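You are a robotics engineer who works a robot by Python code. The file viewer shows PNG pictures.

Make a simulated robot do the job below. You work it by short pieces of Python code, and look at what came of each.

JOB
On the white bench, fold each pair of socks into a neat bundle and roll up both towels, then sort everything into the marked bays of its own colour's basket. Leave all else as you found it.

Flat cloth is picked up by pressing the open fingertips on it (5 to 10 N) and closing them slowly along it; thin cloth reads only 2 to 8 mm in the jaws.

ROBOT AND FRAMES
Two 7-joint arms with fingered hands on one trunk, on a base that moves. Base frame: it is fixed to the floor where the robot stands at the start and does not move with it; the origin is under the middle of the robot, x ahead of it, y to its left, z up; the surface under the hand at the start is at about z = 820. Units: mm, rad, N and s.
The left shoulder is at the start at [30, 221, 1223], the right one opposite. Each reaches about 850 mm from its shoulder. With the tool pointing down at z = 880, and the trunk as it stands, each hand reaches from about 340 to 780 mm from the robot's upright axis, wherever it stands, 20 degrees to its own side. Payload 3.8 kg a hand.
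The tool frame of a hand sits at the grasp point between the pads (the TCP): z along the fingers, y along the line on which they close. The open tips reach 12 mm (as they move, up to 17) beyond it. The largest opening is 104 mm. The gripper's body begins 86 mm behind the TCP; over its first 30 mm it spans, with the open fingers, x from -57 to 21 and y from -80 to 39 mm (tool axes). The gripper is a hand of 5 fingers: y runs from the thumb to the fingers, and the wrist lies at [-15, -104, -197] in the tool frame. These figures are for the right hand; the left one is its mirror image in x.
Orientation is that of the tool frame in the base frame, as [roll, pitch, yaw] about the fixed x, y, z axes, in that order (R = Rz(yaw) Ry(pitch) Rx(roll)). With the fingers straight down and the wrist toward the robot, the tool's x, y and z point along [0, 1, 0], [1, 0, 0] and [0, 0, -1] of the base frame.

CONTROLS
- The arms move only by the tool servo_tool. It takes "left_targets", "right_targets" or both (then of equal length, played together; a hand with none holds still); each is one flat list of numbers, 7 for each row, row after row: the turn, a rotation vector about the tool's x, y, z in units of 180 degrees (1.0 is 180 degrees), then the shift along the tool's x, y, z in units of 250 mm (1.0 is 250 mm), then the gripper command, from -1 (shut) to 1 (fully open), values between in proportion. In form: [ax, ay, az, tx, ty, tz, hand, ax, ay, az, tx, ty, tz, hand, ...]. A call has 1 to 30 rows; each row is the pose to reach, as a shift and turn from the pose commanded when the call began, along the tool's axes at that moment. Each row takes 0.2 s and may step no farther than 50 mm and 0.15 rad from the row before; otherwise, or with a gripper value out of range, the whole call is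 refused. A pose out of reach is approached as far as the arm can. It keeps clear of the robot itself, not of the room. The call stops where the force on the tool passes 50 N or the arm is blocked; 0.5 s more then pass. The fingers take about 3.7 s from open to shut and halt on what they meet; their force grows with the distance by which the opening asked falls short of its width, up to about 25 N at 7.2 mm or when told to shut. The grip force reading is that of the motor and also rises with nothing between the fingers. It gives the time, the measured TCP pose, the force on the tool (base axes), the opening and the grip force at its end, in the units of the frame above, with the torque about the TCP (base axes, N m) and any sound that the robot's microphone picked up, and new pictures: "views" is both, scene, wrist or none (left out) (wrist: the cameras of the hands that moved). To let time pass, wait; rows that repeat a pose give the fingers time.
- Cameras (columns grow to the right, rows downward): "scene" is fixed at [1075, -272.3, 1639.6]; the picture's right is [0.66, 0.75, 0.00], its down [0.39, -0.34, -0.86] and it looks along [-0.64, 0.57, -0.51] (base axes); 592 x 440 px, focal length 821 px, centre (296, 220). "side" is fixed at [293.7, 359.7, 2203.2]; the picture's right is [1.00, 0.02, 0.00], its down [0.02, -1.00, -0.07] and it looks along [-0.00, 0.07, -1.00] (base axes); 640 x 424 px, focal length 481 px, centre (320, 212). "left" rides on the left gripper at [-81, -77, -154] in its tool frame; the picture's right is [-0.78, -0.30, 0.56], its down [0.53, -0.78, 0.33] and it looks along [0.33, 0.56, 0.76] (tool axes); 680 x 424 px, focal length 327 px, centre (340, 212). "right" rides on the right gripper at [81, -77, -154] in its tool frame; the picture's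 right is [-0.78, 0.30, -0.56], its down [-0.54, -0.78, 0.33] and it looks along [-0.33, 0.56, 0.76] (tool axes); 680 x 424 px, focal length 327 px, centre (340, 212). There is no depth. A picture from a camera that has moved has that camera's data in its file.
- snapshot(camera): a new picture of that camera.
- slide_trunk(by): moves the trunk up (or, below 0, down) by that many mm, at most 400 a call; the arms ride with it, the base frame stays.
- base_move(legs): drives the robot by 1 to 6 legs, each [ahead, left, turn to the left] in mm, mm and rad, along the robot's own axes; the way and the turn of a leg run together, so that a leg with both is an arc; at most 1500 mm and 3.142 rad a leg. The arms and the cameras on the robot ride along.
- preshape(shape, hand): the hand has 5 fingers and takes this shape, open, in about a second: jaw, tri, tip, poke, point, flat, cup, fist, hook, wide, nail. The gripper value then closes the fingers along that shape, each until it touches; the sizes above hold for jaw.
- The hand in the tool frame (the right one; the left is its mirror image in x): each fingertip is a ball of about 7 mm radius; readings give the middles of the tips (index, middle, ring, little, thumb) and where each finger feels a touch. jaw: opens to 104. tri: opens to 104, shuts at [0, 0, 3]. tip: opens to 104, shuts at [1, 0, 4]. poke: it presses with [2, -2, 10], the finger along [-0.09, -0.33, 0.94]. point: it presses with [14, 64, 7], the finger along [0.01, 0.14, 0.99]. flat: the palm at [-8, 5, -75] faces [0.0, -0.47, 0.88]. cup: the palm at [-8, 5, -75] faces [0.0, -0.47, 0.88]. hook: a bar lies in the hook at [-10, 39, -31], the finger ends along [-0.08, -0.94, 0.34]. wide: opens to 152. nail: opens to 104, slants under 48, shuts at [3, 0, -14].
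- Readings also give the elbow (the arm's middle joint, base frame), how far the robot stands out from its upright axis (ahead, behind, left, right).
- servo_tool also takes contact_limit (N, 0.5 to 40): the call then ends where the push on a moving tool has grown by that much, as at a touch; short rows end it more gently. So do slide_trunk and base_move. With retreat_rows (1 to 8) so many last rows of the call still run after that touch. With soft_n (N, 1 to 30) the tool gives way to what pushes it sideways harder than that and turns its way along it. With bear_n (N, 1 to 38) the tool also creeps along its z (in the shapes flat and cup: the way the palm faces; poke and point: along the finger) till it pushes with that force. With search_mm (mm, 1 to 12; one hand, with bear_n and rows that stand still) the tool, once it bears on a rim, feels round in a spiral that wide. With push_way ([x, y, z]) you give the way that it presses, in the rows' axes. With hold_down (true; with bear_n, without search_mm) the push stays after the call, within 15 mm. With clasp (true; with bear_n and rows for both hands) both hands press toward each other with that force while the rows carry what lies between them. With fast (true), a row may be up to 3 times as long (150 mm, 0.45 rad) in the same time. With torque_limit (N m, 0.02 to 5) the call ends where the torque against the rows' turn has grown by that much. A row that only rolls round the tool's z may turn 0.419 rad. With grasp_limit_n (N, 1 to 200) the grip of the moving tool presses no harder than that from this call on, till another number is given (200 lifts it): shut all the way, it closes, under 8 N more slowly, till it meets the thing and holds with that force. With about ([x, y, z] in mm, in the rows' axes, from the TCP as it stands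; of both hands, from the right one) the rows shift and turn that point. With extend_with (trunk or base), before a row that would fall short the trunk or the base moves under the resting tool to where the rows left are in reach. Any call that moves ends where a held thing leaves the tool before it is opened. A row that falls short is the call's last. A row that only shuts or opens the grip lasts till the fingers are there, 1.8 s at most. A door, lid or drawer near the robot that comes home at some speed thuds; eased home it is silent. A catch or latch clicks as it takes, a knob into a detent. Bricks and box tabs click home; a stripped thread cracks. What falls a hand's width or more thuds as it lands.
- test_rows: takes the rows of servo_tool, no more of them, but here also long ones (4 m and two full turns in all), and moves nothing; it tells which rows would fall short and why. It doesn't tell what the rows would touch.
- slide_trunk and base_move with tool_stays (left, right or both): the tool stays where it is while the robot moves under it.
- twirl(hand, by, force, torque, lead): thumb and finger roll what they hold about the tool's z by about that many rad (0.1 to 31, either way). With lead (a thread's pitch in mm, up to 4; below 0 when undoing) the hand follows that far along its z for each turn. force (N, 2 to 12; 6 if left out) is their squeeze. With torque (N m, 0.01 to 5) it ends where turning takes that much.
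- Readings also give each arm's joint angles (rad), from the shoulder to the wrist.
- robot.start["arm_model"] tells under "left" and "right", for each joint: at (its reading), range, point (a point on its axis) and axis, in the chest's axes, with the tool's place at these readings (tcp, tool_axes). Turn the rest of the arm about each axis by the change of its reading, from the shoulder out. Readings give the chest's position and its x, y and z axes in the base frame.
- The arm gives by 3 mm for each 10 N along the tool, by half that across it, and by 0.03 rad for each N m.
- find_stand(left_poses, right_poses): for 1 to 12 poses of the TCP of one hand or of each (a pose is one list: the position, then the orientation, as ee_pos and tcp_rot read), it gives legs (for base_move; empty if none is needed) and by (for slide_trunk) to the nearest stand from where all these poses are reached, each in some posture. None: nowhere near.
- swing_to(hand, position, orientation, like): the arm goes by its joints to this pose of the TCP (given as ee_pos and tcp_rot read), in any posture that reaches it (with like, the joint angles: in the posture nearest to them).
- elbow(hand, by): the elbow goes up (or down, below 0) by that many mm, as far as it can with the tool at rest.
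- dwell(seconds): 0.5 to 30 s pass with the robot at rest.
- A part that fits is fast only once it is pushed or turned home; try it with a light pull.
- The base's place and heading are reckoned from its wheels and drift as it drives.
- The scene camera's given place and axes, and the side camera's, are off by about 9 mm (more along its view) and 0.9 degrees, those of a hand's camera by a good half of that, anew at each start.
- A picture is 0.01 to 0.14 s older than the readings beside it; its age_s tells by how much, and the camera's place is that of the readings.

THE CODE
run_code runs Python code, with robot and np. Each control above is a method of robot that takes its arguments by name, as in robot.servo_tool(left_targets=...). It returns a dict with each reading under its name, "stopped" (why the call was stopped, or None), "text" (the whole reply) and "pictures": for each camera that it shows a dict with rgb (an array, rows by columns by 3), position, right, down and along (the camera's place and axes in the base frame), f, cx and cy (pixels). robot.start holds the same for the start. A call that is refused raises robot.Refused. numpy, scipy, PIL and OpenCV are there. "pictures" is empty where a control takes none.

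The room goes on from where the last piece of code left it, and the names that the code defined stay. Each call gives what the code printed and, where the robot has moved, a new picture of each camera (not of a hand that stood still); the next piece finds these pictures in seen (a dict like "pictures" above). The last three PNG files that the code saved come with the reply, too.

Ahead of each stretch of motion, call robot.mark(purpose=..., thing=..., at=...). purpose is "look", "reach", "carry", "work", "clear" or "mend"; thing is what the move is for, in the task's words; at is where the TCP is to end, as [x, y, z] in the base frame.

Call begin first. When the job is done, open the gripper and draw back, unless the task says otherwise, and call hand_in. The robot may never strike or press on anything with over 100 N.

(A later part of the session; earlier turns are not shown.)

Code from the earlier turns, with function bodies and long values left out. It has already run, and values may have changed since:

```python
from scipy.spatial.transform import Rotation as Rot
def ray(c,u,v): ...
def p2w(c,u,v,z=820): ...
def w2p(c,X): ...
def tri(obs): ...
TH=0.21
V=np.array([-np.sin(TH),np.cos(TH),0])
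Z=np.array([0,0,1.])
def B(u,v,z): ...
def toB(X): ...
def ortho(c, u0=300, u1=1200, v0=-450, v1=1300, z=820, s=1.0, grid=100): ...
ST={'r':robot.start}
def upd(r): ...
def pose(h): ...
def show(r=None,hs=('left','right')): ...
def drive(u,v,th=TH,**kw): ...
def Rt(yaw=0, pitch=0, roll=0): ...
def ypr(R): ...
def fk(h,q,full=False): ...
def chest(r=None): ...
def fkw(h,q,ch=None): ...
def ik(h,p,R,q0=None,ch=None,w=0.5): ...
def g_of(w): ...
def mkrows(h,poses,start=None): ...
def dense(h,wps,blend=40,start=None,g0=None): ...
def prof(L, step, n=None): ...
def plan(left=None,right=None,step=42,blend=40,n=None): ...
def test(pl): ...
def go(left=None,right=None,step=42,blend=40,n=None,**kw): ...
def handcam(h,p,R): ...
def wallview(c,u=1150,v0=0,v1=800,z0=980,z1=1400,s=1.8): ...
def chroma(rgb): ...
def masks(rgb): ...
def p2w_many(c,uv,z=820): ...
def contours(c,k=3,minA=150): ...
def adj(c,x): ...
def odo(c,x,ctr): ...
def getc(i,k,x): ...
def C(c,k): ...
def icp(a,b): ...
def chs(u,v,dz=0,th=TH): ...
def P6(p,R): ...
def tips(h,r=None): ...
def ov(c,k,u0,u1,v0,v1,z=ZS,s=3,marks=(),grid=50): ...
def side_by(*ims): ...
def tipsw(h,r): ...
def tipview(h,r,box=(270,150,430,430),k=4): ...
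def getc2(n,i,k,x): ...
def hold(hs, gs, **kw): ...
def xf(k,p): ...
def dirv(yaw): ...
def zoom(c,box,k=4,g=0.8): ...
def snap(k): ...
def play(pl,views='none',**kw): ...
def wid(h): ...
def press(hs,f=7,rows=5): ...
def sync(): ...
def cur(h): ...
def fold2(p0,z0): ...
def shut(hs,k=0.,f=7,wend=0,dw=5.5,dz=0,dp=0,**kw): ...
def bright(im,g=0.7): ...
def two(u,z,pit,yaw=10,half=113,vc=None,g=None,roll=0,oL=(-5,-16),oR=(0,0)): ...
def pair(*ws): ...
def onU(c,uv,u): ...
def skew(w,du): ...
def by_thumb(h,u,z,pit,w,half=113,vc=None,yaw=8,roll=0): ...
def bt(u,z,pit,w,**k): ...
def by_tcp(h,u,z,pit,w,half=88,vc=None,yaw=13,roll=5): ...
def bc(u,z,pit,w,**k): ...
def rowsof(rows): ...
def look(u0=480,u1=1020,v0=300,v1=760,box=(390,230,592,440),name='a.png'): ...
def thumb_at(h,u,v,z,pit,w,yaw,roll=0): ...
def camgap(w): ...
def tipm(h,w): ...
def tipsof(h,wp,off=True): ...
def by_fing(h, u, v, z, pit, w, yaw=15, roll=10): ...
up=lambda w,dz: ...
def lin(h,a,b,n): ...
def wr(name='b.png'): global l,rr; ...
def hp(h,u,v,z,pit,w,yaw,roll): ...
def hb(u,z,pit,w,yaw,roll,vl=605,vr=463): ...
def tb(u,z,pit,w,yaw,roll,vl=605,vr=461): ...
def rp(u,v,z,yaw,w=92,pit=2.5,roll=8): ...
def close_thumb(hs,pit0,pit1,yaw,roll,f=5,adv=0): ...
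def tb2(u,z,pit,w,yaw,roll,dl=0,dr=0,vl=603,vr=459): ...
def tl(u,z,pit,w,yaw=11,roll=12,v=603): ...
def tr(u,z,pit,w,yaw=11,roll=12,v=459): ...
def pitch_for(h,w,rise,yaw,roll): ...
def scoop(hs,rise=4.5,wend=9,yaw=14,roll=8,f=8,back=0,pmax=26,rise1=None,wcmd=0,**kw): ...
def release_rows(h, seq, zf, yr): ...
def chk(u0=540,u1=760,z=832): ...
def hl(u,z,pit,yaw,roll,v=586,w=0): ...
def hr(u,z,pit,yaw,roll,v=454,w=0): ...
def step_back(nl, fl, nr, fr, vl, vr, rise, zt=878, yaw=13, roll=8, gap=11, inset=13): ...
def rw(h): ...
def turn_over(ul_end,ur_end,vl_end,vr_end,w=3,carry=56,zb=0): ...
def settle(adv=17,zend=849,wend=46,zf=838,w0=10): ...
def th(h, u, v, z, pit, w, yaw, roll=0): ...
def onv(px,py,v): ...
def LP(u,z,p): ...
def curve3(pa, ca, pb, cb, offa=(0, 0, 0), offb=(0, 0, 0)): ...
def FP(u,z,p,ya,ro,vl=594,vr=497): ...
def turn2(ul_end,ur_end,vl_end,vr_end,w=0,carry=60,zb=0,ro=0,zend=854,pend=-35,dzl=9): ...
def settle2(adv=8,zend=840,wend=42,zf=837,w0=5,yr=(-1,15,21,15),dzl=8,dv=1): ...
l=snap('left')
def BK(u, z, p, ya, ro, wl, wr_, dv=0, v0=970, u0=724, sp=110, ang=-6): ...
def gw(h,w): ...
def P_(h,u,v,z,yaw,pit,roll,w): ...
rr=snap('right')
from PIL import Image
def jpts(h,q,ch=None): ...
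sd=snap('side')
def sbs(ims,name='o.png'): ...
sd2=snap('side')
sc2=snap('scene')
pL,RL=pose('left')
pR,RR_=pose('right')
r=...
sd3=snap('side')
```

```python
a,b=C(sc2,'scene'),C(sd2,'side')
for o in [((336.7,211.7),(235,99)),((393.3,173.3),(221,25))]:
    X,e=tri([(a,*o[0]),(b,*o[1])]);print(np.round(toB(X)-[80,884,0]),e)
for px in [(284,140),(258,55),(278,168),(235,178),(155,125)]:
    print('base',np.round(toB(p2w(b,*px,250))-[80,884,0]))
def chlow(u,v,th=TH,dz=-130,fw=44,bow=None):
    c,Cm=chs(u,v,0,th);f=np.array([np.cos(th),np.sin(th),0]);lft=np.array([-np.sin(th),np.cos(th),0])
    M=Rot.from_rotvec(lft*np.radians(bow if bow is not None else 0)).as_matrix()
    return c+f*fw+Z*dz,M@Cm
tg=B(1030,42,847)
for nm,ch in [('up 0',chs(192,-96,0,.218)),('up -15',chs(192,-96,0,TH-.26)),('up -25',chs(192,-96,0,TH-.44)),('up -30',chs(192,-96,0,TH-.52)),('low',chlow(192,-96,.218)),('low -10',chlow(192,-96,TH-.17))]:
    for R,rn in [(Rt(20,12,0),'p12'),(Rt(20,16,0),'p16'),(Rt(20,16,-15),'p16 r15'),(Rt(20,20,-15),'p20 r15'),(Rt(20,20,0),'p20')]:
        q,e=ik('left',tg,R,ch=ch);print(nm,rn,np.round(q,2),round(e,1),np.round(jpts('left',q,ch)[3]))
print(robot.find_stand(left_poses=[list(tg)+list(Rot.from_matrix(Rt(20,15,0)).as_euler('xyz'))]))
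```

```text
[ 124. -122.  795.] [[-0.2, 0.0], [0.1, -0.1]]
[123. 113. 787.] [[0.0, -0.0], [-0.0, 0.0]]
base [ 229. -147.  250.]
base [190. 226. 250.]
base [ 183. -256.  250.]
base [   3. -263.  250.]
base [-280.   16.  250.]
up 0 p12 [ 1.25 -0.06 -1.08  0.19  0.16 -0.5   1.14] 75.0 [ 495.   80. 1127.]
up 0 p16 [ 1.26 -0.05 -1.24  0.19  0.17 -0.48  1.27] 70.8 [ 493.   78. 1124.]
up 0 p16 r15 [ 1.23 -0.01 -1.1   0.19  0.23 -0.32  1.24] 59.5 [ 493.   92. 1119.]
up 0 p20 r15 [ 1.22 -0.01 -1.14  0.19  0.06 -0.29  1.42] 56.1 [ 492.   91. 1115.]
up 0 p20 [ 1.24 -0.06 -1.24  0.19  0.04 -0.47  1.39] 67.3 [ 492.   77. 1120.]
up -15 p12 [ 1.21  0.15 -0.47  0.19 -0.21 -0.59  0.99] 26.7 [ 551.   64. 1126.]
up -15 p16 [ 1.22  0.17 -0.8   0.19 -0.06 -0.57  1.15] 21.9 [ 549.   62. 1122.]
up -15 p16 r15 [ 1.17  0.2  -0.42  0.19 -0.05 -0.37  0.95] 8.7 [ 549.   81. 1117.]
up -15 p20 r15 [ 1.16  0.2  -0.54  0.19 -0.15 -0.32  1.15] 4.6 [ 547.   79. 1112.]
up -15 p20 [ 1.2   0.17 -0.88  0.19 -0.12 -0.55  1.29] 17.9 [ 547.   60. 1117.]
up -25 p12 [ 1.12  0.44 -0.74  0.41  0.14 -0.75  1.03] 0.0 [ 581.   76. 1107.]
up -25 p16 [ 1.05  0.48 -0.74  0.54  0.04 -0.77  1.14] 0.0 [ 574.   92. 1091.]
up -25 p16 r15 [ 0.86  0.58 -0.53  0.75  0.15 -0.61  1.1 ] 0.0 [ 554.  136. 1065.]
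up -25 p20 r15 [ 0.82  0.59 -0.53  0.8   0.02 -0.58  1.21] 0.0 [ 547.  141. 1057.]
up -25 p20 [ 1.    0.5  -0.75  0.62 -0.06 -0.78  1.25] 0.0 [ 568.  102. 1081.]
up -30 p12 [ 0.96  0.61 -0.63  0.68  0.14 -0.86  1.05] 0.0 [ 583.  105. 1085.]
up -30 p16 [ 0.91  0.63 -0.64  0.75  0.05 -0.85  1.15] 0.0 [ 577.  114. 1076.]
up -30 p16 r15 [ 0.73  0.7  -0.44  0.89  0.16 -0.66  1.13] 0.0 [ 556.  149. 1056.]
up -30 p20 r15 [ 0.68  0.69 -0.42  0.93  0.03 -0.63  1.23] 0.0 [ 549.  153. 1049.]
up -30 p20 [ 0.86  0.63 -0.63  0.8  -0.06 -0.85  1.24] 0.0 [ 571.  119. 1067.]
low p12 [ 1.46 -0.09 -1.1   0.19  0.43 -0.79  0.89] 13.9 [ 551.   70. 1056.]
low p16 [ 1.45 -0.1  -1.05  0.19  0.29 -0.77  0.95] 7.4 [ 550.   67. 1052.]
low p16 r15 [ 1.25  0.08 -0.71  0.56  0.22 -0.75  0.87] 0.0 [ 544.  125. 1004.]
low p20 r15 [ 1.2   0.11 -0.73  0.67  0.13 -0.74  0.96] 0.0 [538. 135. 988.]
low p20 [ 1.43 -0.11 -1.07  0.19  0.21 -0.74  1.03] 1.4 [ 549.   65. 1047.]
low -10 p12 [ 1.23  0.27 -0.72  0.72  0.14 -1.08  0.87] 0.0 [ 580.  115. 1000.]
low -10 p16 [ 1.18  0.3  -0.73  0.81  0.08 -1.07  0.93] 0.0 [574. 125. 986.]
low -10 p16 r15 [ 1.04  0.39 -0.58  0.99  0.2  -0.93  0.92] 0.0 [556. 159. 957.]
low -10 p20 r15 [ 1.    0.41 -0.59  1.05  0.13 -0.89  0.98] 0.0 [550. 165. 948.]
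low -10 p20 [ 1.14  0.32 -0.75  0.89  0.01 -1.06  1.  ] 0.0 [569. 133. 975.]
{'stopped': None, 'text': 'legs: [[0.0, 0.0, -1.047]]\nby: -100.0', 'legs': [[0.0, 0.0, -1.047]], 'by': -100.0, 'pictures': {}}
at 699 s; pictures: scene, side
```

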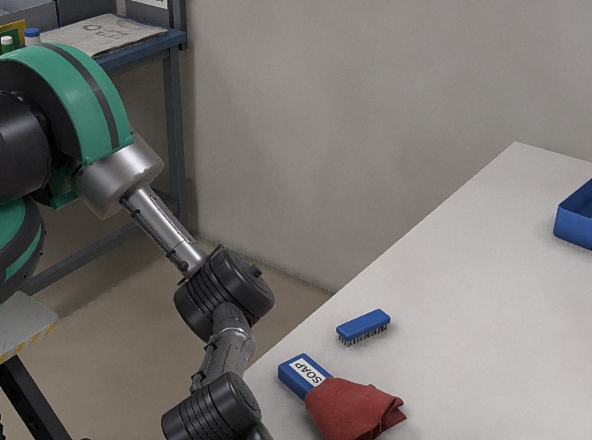

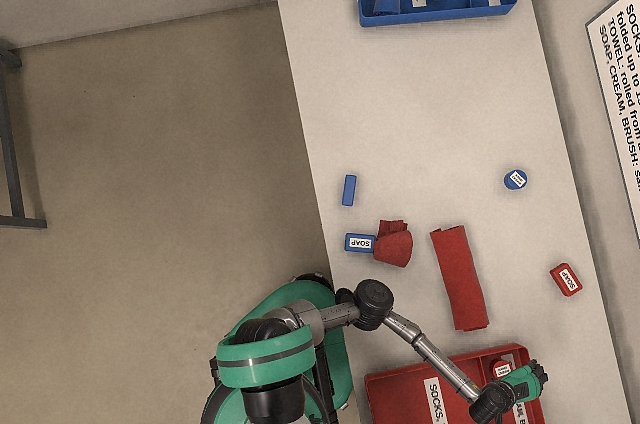

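```python
robot.mark(purpose='reach',thing='red soap',at=B(1028,42,850).tolist())
r=upd(robot.slide_trunk(by=-135,tool_stays='both'));sync();show();print(r['text'][-300:])
for R,rn in [(Rt(20,14,0),'p14'),(Rt(20,16,-6),'p16 r6'),(Rt(20,14,-12),'p14 r12'),(Rt(20,16,-12),'p16 r12'),(Rt(20,18,-12),'p18 r12')]:
    q,e=ik('left',B(1028,42,848),R);print(rn,np.round(q,2),round(e,1),np.round(jpts('left',q)[3]))
    t=robot.test_rows(left_targets=mkrows('left',[(B(1000,30,905),R,0.6),(B(1028,42,848),R,0.6)]));print(t['text'][:200].split('\n')[0])
```

```text
t 701.5 stopped None | base [192. -96.] 0.218 chest [ 228. -101. 1085.]
  left uvz [ 779.  -140.5  985.7] rot [2.986, -0.002, 1.714] F [-0.1, 0.1, 0.1] w 79.1 g 0.1 q [ 1.28  0.01 -0.74  1.68  0.22 -1.83  0.74] elb [529. 105. 951.]
  right uvz [ 779.8 -360.2  974.8] rot [3.072, 0.002, 1.775] F [0.0, -0.1, 0.0] w 79.8 g 0.0 q [ 1.12  0.82 -0.44  1.91  0.81 -1.66  0.55] elb [ 446. -526.  966.]
: [546.0, -421.0, 965.9]
trunk travel left (down, up): [-162.0, 294.0]
robot x, y, heading: [207.9, -54.3, 0.218]
stands out: [660.0, 390.0, 350.0, 510.0]
chest position: [243.6, -51.0, 1084.6]
chest axes: [[0.9518, 0.2078, -0.2259], [-0.2132, 0.977, 0.0002], [0.2207, 0.048, 0.9742]]
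stops so far: 1
p14 [ 1.61 -0.14 -0.54  0.19 -0.11 -0.82  0.82] 6.5 [ 553.   67. 1046.]
left hand would fall short: row 2 (row 2: the arm is stretched; short by 19.0 mm and 0.0 rad; the last pose is in reach with the trunk moved by -150.0 mm; with extend_with the robot looks for a place 
p16 r6 [ 1.5  -0.01 -0.73  0.45  0.11 -0.86  0.88] 0.0 [ 551.  101. 1012.]
every row is in reach
p14 r12 [ 1.46  0.04 -0.65  0.53  0.19 -0.84  0.82] 0.0 [ 549.  115. 1001.]
every row is in reach
p16 r12 [ 1.42  0.06 -0.66  0.6   0.15 -0.84  0.85] 0.0 [546. 122. 990.]
every row is in reach
p18 r12 [ 1.39  0.08 -0.67  0.66  0.11 -0.84  0.89] 0.0 [543. 127. 981.]
every row is in reach
at 702 s; pictures: scene, side
```

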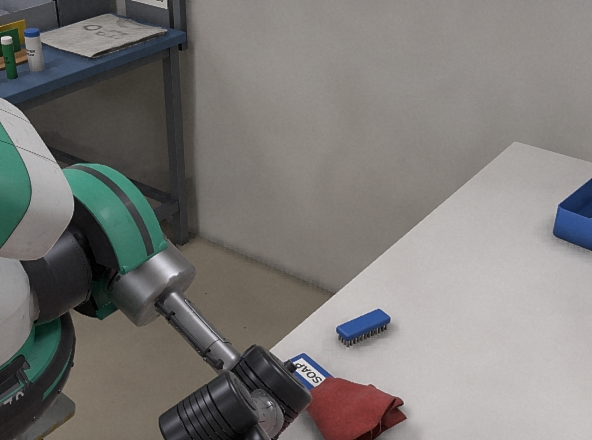

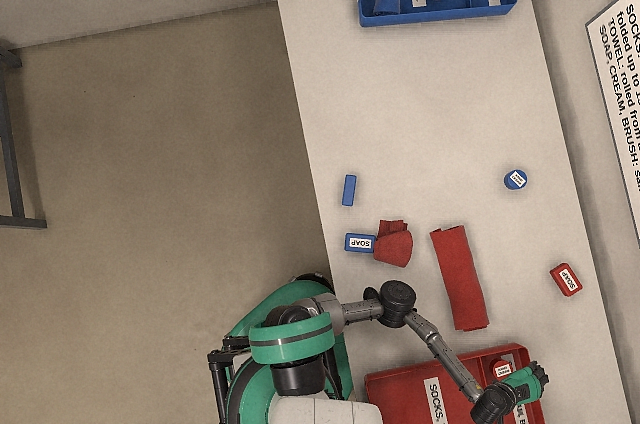

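```python
Rs=Rt(20,14,-12)
pl=plan(left=[(B(900,-40,965),Rt(10,14,-6),gw('left',84)),(B(1018,38,905),Rs,gw('left',88))],step=36)
t=test(pl)
if 'every row' in t['text']:
    r=play(pl);show(hs=['left'])
wr();T=tips('left')
sbs([ov(l,'left',950,1110,-40,130,z=860,s=4,grid=20,marks=[t[:2] for t in T]),ov(l,'left',950,1110,-40,130,z=832,s=4,grid=20)])
```

```text
TEST 10 rows: every row is in reach
left fingertips at the last pose, as now bent (base frame): [[1032.0, 268.0, 914.0], [1024.0, 282.0, 910.0], [1016.0, 297.0, 910.0], [1003.0, 311.0, 922.0], [950.0, 224.0, 890.0]]
TXT ['stops so far: 1']
t 704.0 stopped None | base [192. -96.] 0.218 chest [ 227. -100. 1085.]
  left uvz [1019.3   37.5  905.1] rot [2.887, 0.206, 2.076] F [-0.2, 0.0, 0.1] w 86.2 g 0.1 q [ 1.49  0.11 -0.71  0.71  0.27 -1.    0.84] elb [ 549.  134. 1009.]
at 704 s; pictures: scene, left, side, b.png, o.png
```

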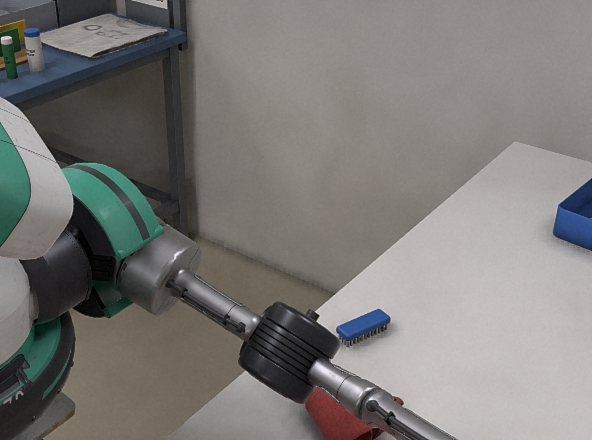

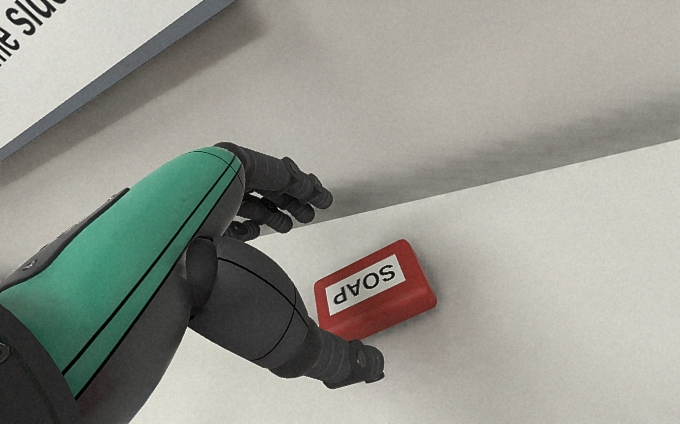

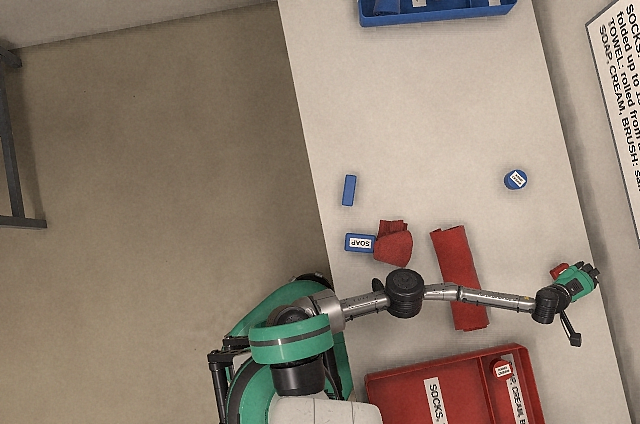

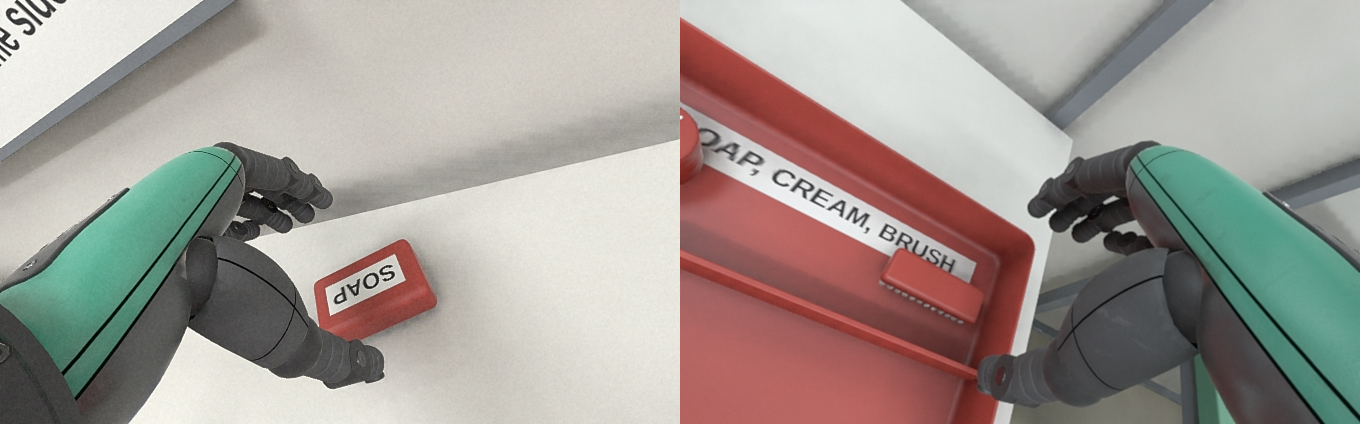

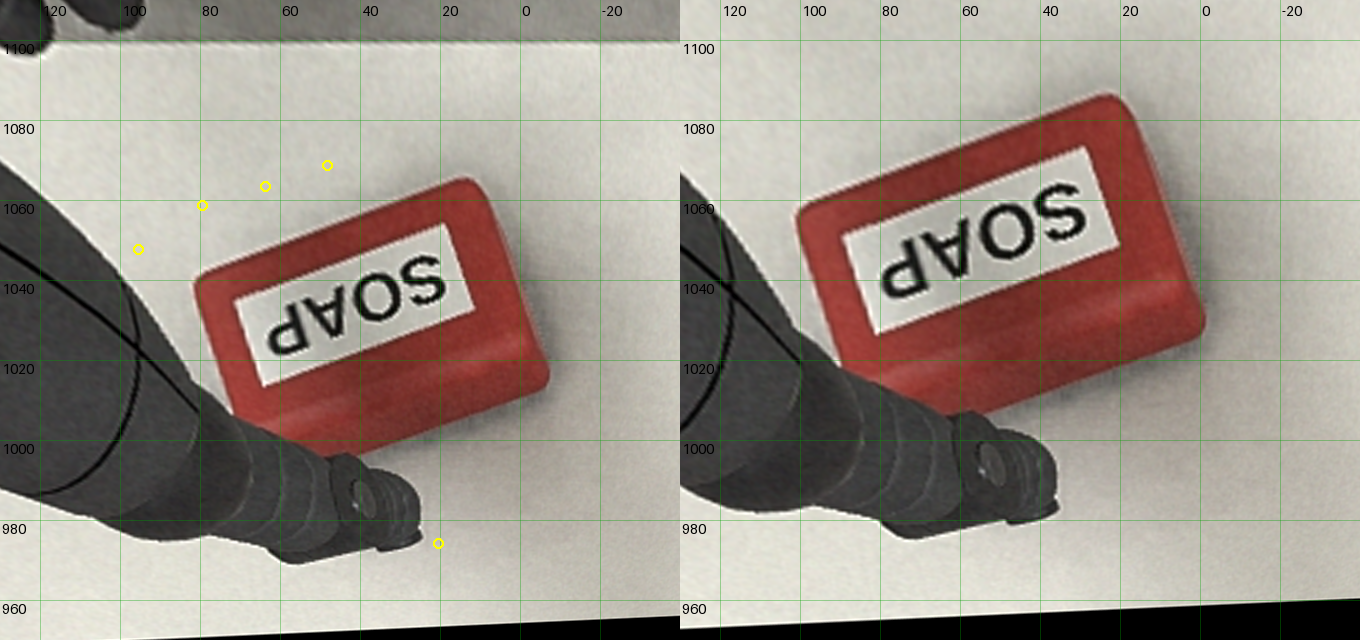

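```python
tp=np.array([[-5.8,30.5,4.5],[10.9,30.5,4.0],[26.9,30.5,1.1],[42.5,30,-12.5],[-0.3,-30.5,2.4]])
for pit,ro in [(14,-12),(12,-14),(11,-16),(10,-18),(9,-20),(8,-22)]:
    R=Rt(20,pit,ro);d=(R@tp.T).T[:,2];d0=d[4]
    tg=B(1036,39,832+8-d0)
    q,e=ik('left',tg,R)
    t=robot.test_rows(left_targets=mkrows('left',[(tg+Z*10+R[:,1]*6,R,0.4),(tg,R,0.4)]))
    print(pit,ro,'TCPz',round(tg[2],1),'tips above bench',np.round(d-d0+8,1),np.round(q,2),t['text'][:60].split('\n')[0])
```

```text
14 -12 TCPz 849.6 tips above bench [21.9 19.  18.5 28.1  8. ] [ 1.6  -0.06 -0.71  0.22  0.27 -0.7   0.79] left hand would fall short: row 1 (row 1: the arm is stretch
12 -14 TCPz 848.5 tips above bench [20.  16.5 15.5 24.6  8. ] [ 1.62 -0.05 -0.81  0.19  0.44 -0.68  0.76] left hand would fall short: row 1 (row 1: the arm is stretch
11 -16 TCPz 848.0 tips above bench [19.1 15.1 13.5 22.   8. ] [ 1.62 -0.03 -0.84  0.19  0.54 -0.67  0.73] left hand would fall short: row 1 (row 1: the arm is stretch
10 -18 TCPz 847.5 tips above bench [18.3 13.7 11.5 19.4  8. ] [ 1.62 -0.02 -0.82  0.19  0.58 -0.67  0.7 ] left hand would fall short: row 1, 2 (row 1: the arm is stre
9 -20 TCPz 846.9 tips above bench [17.5 12.3  9.6 16.8  8. ] [ 1.61 -0.01 -0.79  0.19  0.61 -0.66  0.67] left hand would fall short: row 1, 2 (row 1: the arm is stre
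8 -22 TCPz 846.3 tips above bench [16.6 10.9  7.6 14.2  8. ] [ 1.61 -0.01 -0.7   0.19  0.59 -0.66  0.63] left hand would fall short: row 1, 2 (row 1: the arm is stre
at 704 s; pictures: scene, side
```

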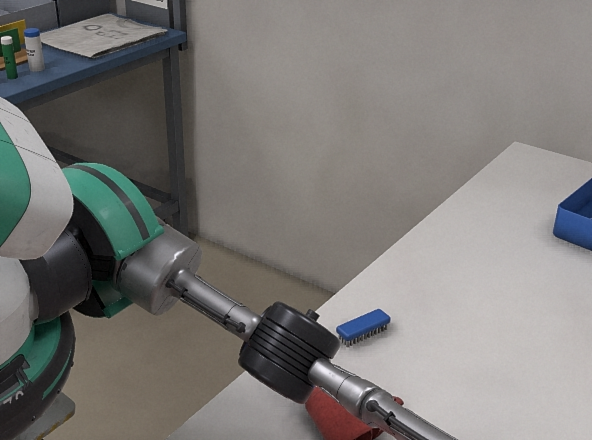

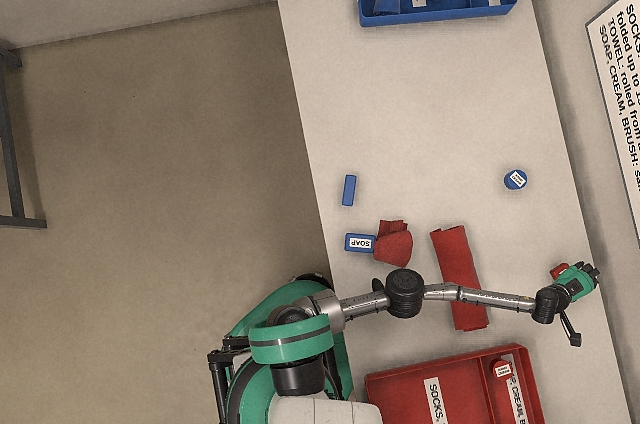

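```python
r=upd(robot.slide_trunk(by=-45,tool_stays='both'));sync();show()
for pit,ro in [(13,-10),(12,-12),(11,-14),(10,-16)]:
    R=Rt(20,pit,ro);d=(R@tp.T).T[:,2];d0=d[4]
    tg=B(1036,39,832+8-d0)
    q,e=ik('left',tg,R)
    t=robot.test_rows(left_targets=mkrows('left',[(tg+Z*30+R[:,1]*5,R,0.4),(tg+R[:,1]*5,R,0.4),(tg,R,0.4)]))
    print(pit,ro,'TCPz',round(tg[2],1),'tips above bench',np.round(d-d0+8,1),np.round(q,2),t['text'][:60].split('\n')[0])
wr();T=tips('left')
sbs([ov(l,'left',950,1110,-40,130,z=860,s=4,grid=20,marks=[t[:2] for t in T]),ov(l,'left',950,1110,-40,130,z=832,s=4,grid=20)])
```

```text
t 705.5 stopped None | base [192. -96.] 0.218 chest [ 247. -100. 1034.]
  left uvz [1018.6   37.2  905.9] rot [2.887, 0.204, 2.073] F [-0.1, 0.2, 0.3] w 86.2 g 0.0 q [ 1.58  0.18 -0.71  0.91  0.31 -1.17  0.84] elb [570. 154. 960.]
  right uvz [ 779.  -360.2  975.6] rot [3.07, 0.0, 1.782] F [-0.2, 0.5, -0.1] w 79.8 g 0.1 q [ 1.31  0.8  -0.39  1.92  0.87 -1.8   0.54] elb [ 481. -523.  932.]
13 -10 TCPz 849.1 tips above bench [20.6 18.3 18.4 28.7  8. ] [ 1.59  0.09 -0.74  0.67  0.28 -1.02  0.83] every row is in reach
12 -12 TCPz 848.6 tips above bench [19.8 16.9 16.4 26.1  8. ] [ 1.59  0.1  -0.72  0.67  0.31 -1.01  0.81] every row is in reach
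11 -14 TCPz 848.0 tips above bench [18.9 15.5 14.4 23.6  8. ] [ 1.58  0.11 -0.69  0.67  0.34 -1.01  0.8 ] every row is in reach
10 -16 TCPz 847.5 tips above bench [18.1 14.  12.4 21.   8. ] [ 1.58  0.11 -0.67  0.67  0.37 -1.    0.79] every row is in reach
at 706 s; pictures: scene, side, b.png, o.png
```

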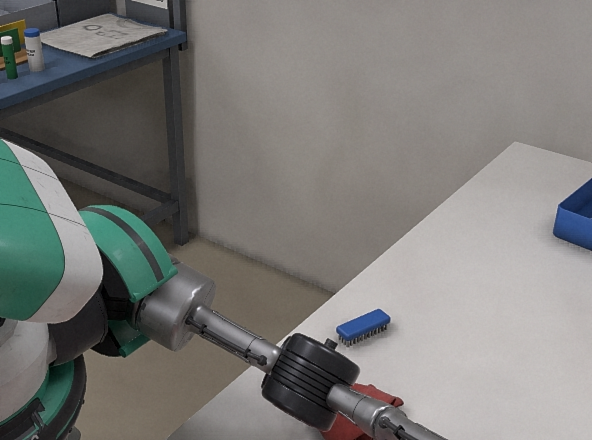

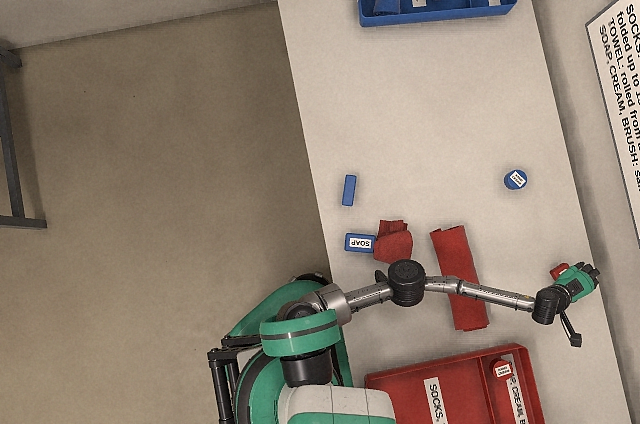

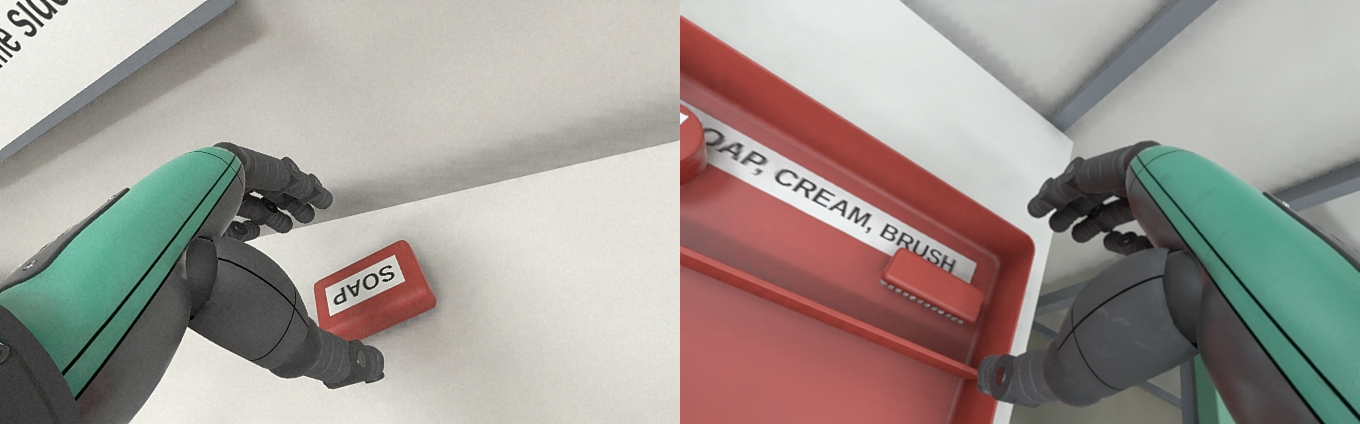

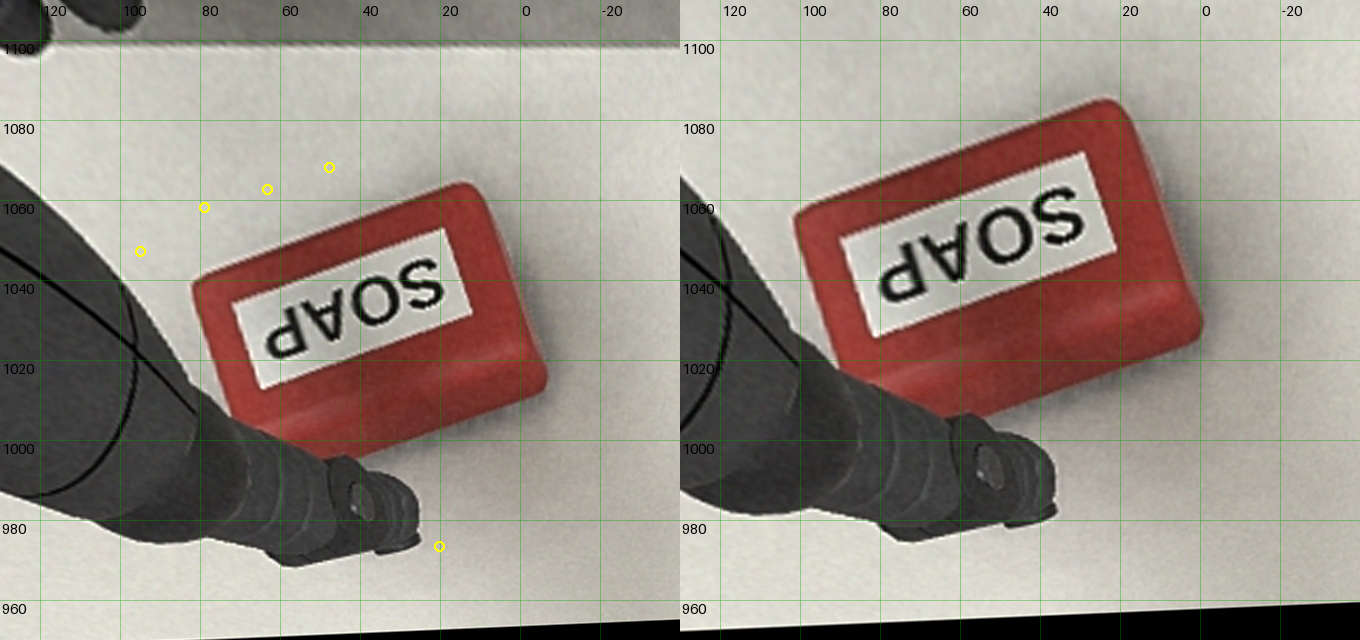

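```python
Rs=Rt(20,10,-14)
robot.mark(purpose='reach',thing='red soap',at=B(1036,39,848).tolist())
r=go(left=[(B(1035,39,880),Rs,gw('left',78))],step=20)
r=go(left=[(B(1035.5,39,843),Rs,gw('left',78))],step=9,contact_limit=2.5);show(hs=['left']);print(r.get('left_touch'),np.round(tips('left')))
wr()
```

```text
TXT ['stops so far: 1']
TXT ['stops so far: 1']
t 708.4 stopped None | base [192. -96.] 0.218 chest [ 248. -100. 1034.]
  left uvz [1036.9   39.3  842.6] rot [2.962, 0.24, 2.09] F [-0.2, -0.2, 0.2] w 76.6 g 0.0 q [ 1.59  0.09 -0.68  0.64  0.34 -1.    0.79] elb [572. 131. 963.]
None [[1082.   49.  848.]
 [1077.   64.  844.]
 [1072.   80.  845.]
 [1065.   96.  854.]
 [ 994.   23.  831.]]
at 708 s; pictures: scene, left, side, b.png
```

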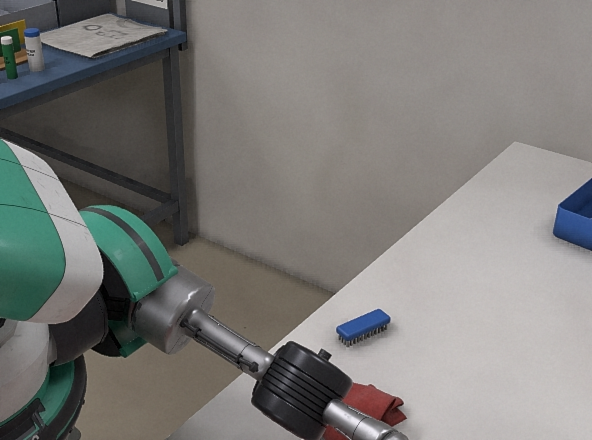

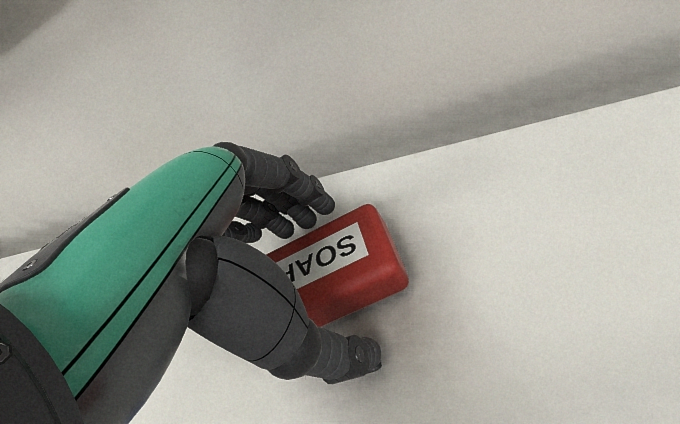

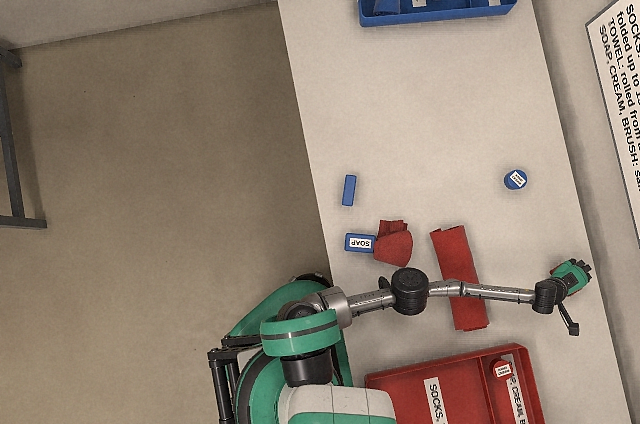

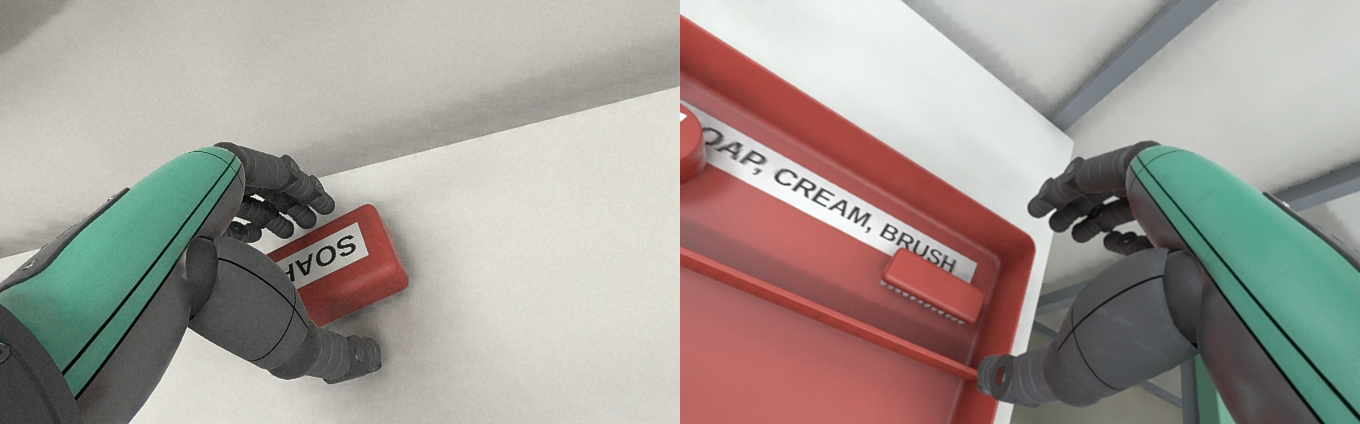

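```python
cl=C(l,'left')
for z in (835,840,845,850,855):
    f=(860-z)/28
    print(z,np.round(toB(p2w(cl,357,222,z))[:2],1),np.round(np.array([1053,19])+f*np.array([19,10]),1),'|',np.round(toB(p2w(cl,368,253,z))[:2],1),np.round(np.array([1031.5,12])+f*np.array([16,9]),1))
for z in (815,820,825):
    f=(860-z)/28
    print(z,np.round(toB(p2w(cl,406,286,z))[:2],1),np.round(np.array([1012.5,-5])+f*np.array([13.5,7.5]),1))
zoom(l,(250,170,430,400),5,None) if False else Image.fromarray(l['rgb'][170:400,250:430]).resize((900,1150),Image.LANCZOS).save('z.png')
```

```text
835 [1073.1   31.6] [1070.    27.9] | [1049.3   23.4] [1045.8   20. ]
840 [1069.3   29.4] [1066.6   26.1] | [1046.2   21.5] [1042.9   18.4]
845 [1065.5   27.3] [1063.2   24.4] | [1043.2   19.6] [1040.1   16.8]
850 [1061.7   25.1] [1059.8   22.6] | [1040.1   17.6] [1037.2   15.2]
855 [1057.9   22.9] [1056.4   20.8] | [1037.1   15.7] [1034.4   13.6]
815 [1035.7    6.7] [1034.2    7.1]
820 [1033.4    5.5] [1031.8    5.7]
825 [1031.1    4.2] [1029.4    4.4]
at 708 s; pictures: z.png
```

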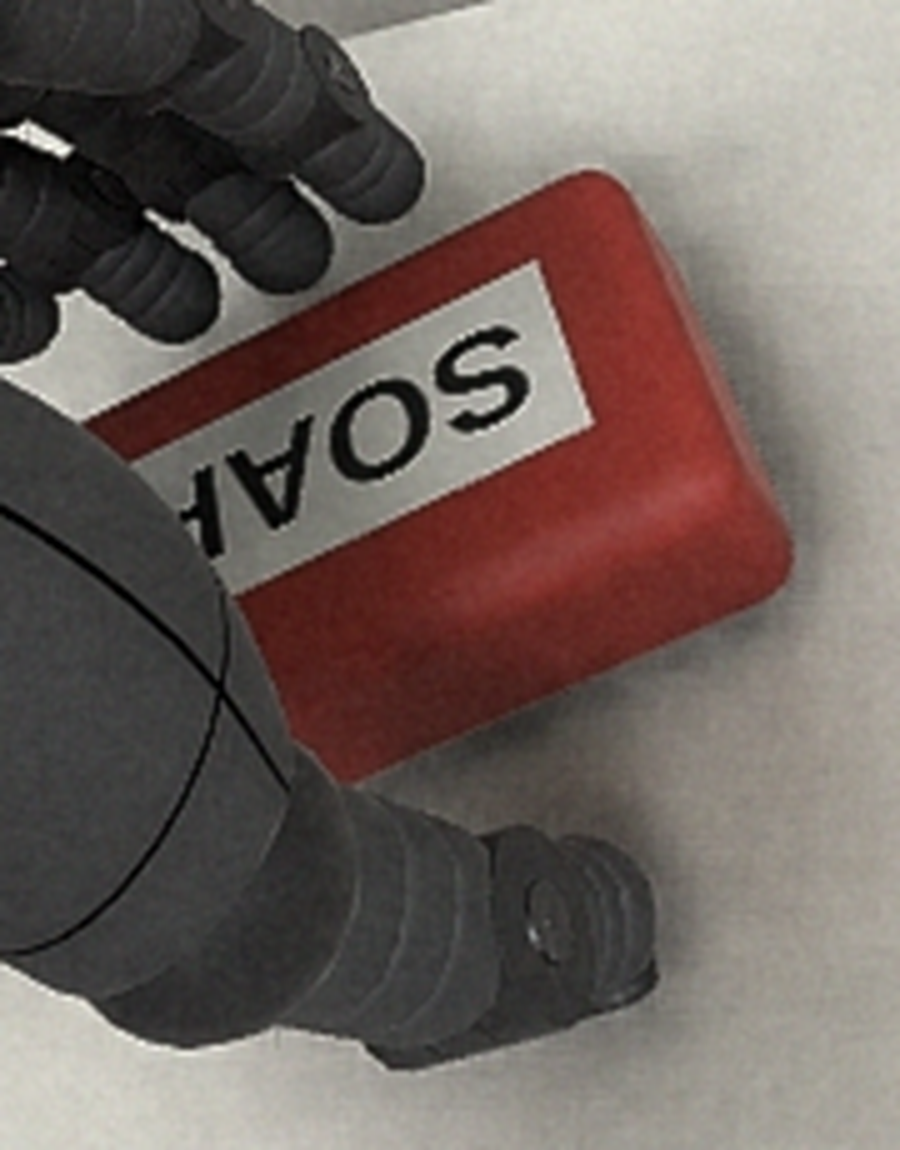

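```python
sync()
pl={'left':[(B(1038.5,40,841.5),Rs,gw('left',62)),(B(1039,40,840.5),Rs,gw('left',52)),(B(1039,40,840.5),Rs,-1)]}
r=play(pl,grasp_limit_n=12);show(hs=['left']);print(r.get('left_touch'),np.round(tips('left')))
wr()
```

```text
TXT ['stops so far: 1']
t 709.8 stopped None | base [192. -96.] 0.218 chest [ 247. -100. 1034.]
  left uvz [1038.5   40.3  841.6] rot [2.96, 0.24, 2.081] F [-0.1, 0.6, 1.5] w 47.8 g 12.2 q [ 1.6   0.09 -0.68  0.61  0.35 -0.98  0.77] elb [572. 130. 965.]
[[-6.4, 27.8, 2.7], [11.0, 27.1, 3.1], [27.1, 26.9, -1.3], [42.4, 28.8, -12.8], [-0.8, -24.8, 3.6]] [[1070.   45.  845.]
 [1065.   61.  842.]
 [1061.   76.  841.]
 [1054.   92.  849.]
 [1010.   28.  834.]]
at 710 s; pictures: scene, left, side, b.png
```

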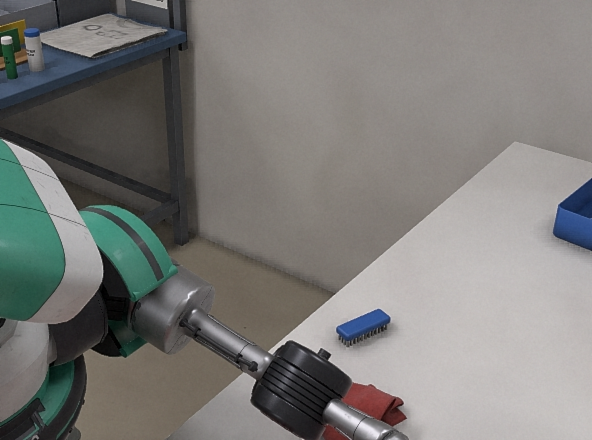

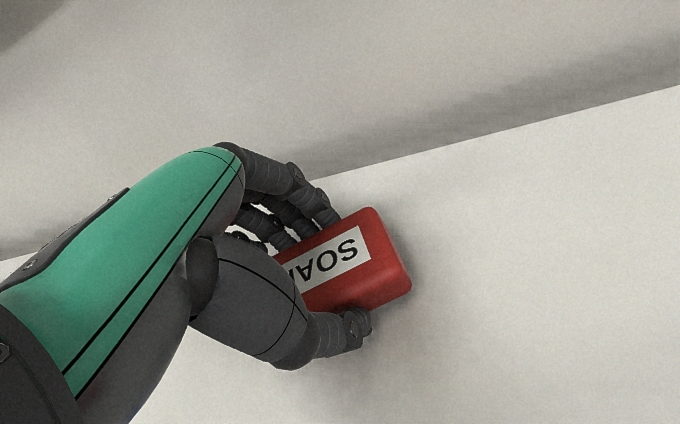

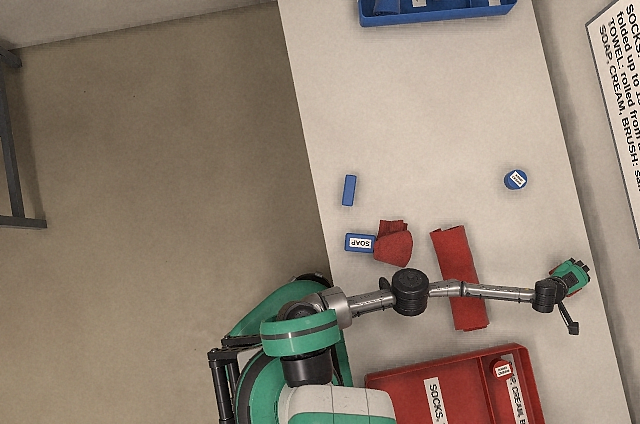

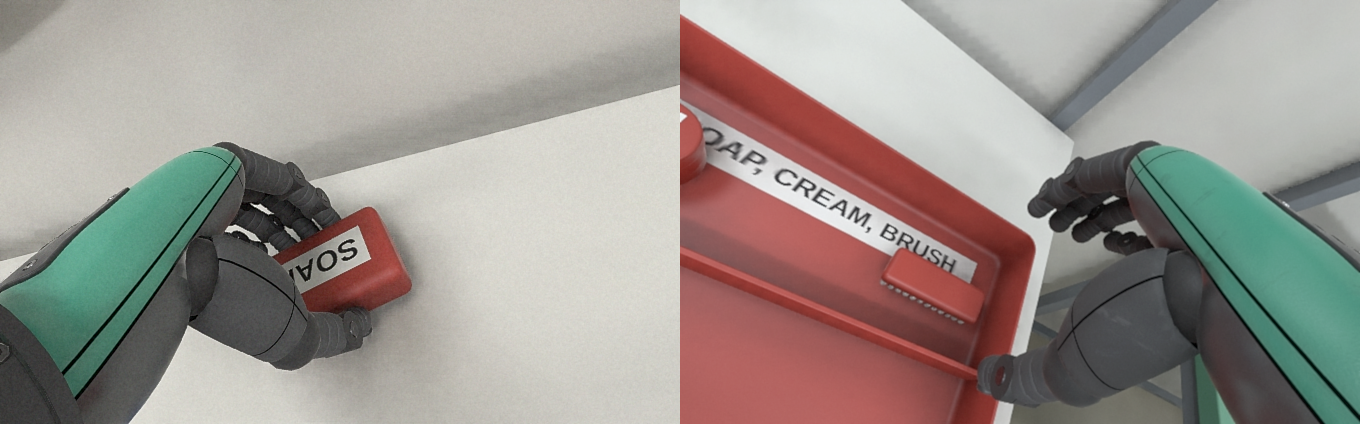

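```python
robot.mark(purpose='carry',thing='red soap',at=B(797,-255,850).tolist())
sync()
pl=plan(left=[(B(1034,39,890),Rs,-1),(B(990,10,975),Rt(14,10,-14),-1),(B(935,-30,1000),Rt(8,10,-14),-1)],step=30,blend=25)
q=None
for p,R,g in pl['left']:
    q,e=ik('left',p,R,q0=q);print(np.round(jpts('left',q)[3]),round(e,1),end=' | ')
q,e=ik('left',*pl['left'][-1][:2],ch=(chest()[0]+B(-65,0,191),Rot.from_rotvec(-V*np.radians(12.5)).as_matrix()@chest()[1]));print('\nup',np.round(q,2),e)
t=test(pl)
if 'every row' in t['text']:
    r=play(pl);show()
    if not r['stopped'] and rw('left')>40:
        r=upd(robot.slide_trunk(by=185,tool_stays='both'));sync();show()
wr()
```

```text
[573. 131. 970.] 0.0 | [574. 134. 977.] 0.0 | [574. 139. 980.] 0.0 | [574. 145. 981.] 0.0 | [574. 148. 984.] 0.0 | [574. 152. 984.] 0.0 | [573. 156. 979.] 0.0 | [571. 159. 974.] 0.0 | [571. 159. 972.] 0.0 | 
up [ 1.21  0.14 -0.75  0.9   0.43 -1.    0.73] 0.0013353723545226396
TEST 9 rows: every row is in reach
left fingertips at the last pose, as now bent (base frame): [[953.0, 170.0, 1003.0], [948.0, 186.0, 999.0], [942.0, 202.0, 999.0], [937.0, 218.0, 1007.0], [893.0, 154.0, 992.0]]
TXT ['stops so far: 1']
t 712.1 stopped None | base [192. -96.] 0.218 chest [ 248. -100. 1034.]
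  left uvz [934.8 -29.5 999.3] rot [2.962, 0.246, 1.879] F [0.1, 0.1, -1.2] w 47.6 g 11.6 q [ 1.61  0.19 -0.63  1.25  0.5  -1.5   0.75] elb [570. 161. 971.]
  right uvz [ 779.8 -360.3  974.2] rot [3.072, 0.0, 1.782] F [0.0, 0.1, -0.3] w 79.8 g 0.1 q [ 1.3   0.8  -0.39  1.92  0.87 -1.8   0.54] elb [ 480. -522.  932.]
t 715.6 stopped None | base [192. -96.] 0.218 chest [ 181. -101. 1230.]
  left uvz [935.3 -29.6 998.3] rot [2.963, 0.251, 1.884] F [-0.4, 0.0, -0.9] w 47.6 g 11.9 q [ 1.19  0.14 -0.76  0.89  0.44 -0.98  0.74] elb [ 491.  142. 1120.]
  right uvz [ 779.7 -360.7  973.4] rot [3.072, 0.0, 1.779] F [0.0, -0.1, -0.1] w 79.8 g 0.1 q [ 0.75  0.79 -0.57  1.73  0.65 -1.27  0.55] elb [ 377. -518. 1075.]
at 716 s; pictures: scene, left, side, b.png
```

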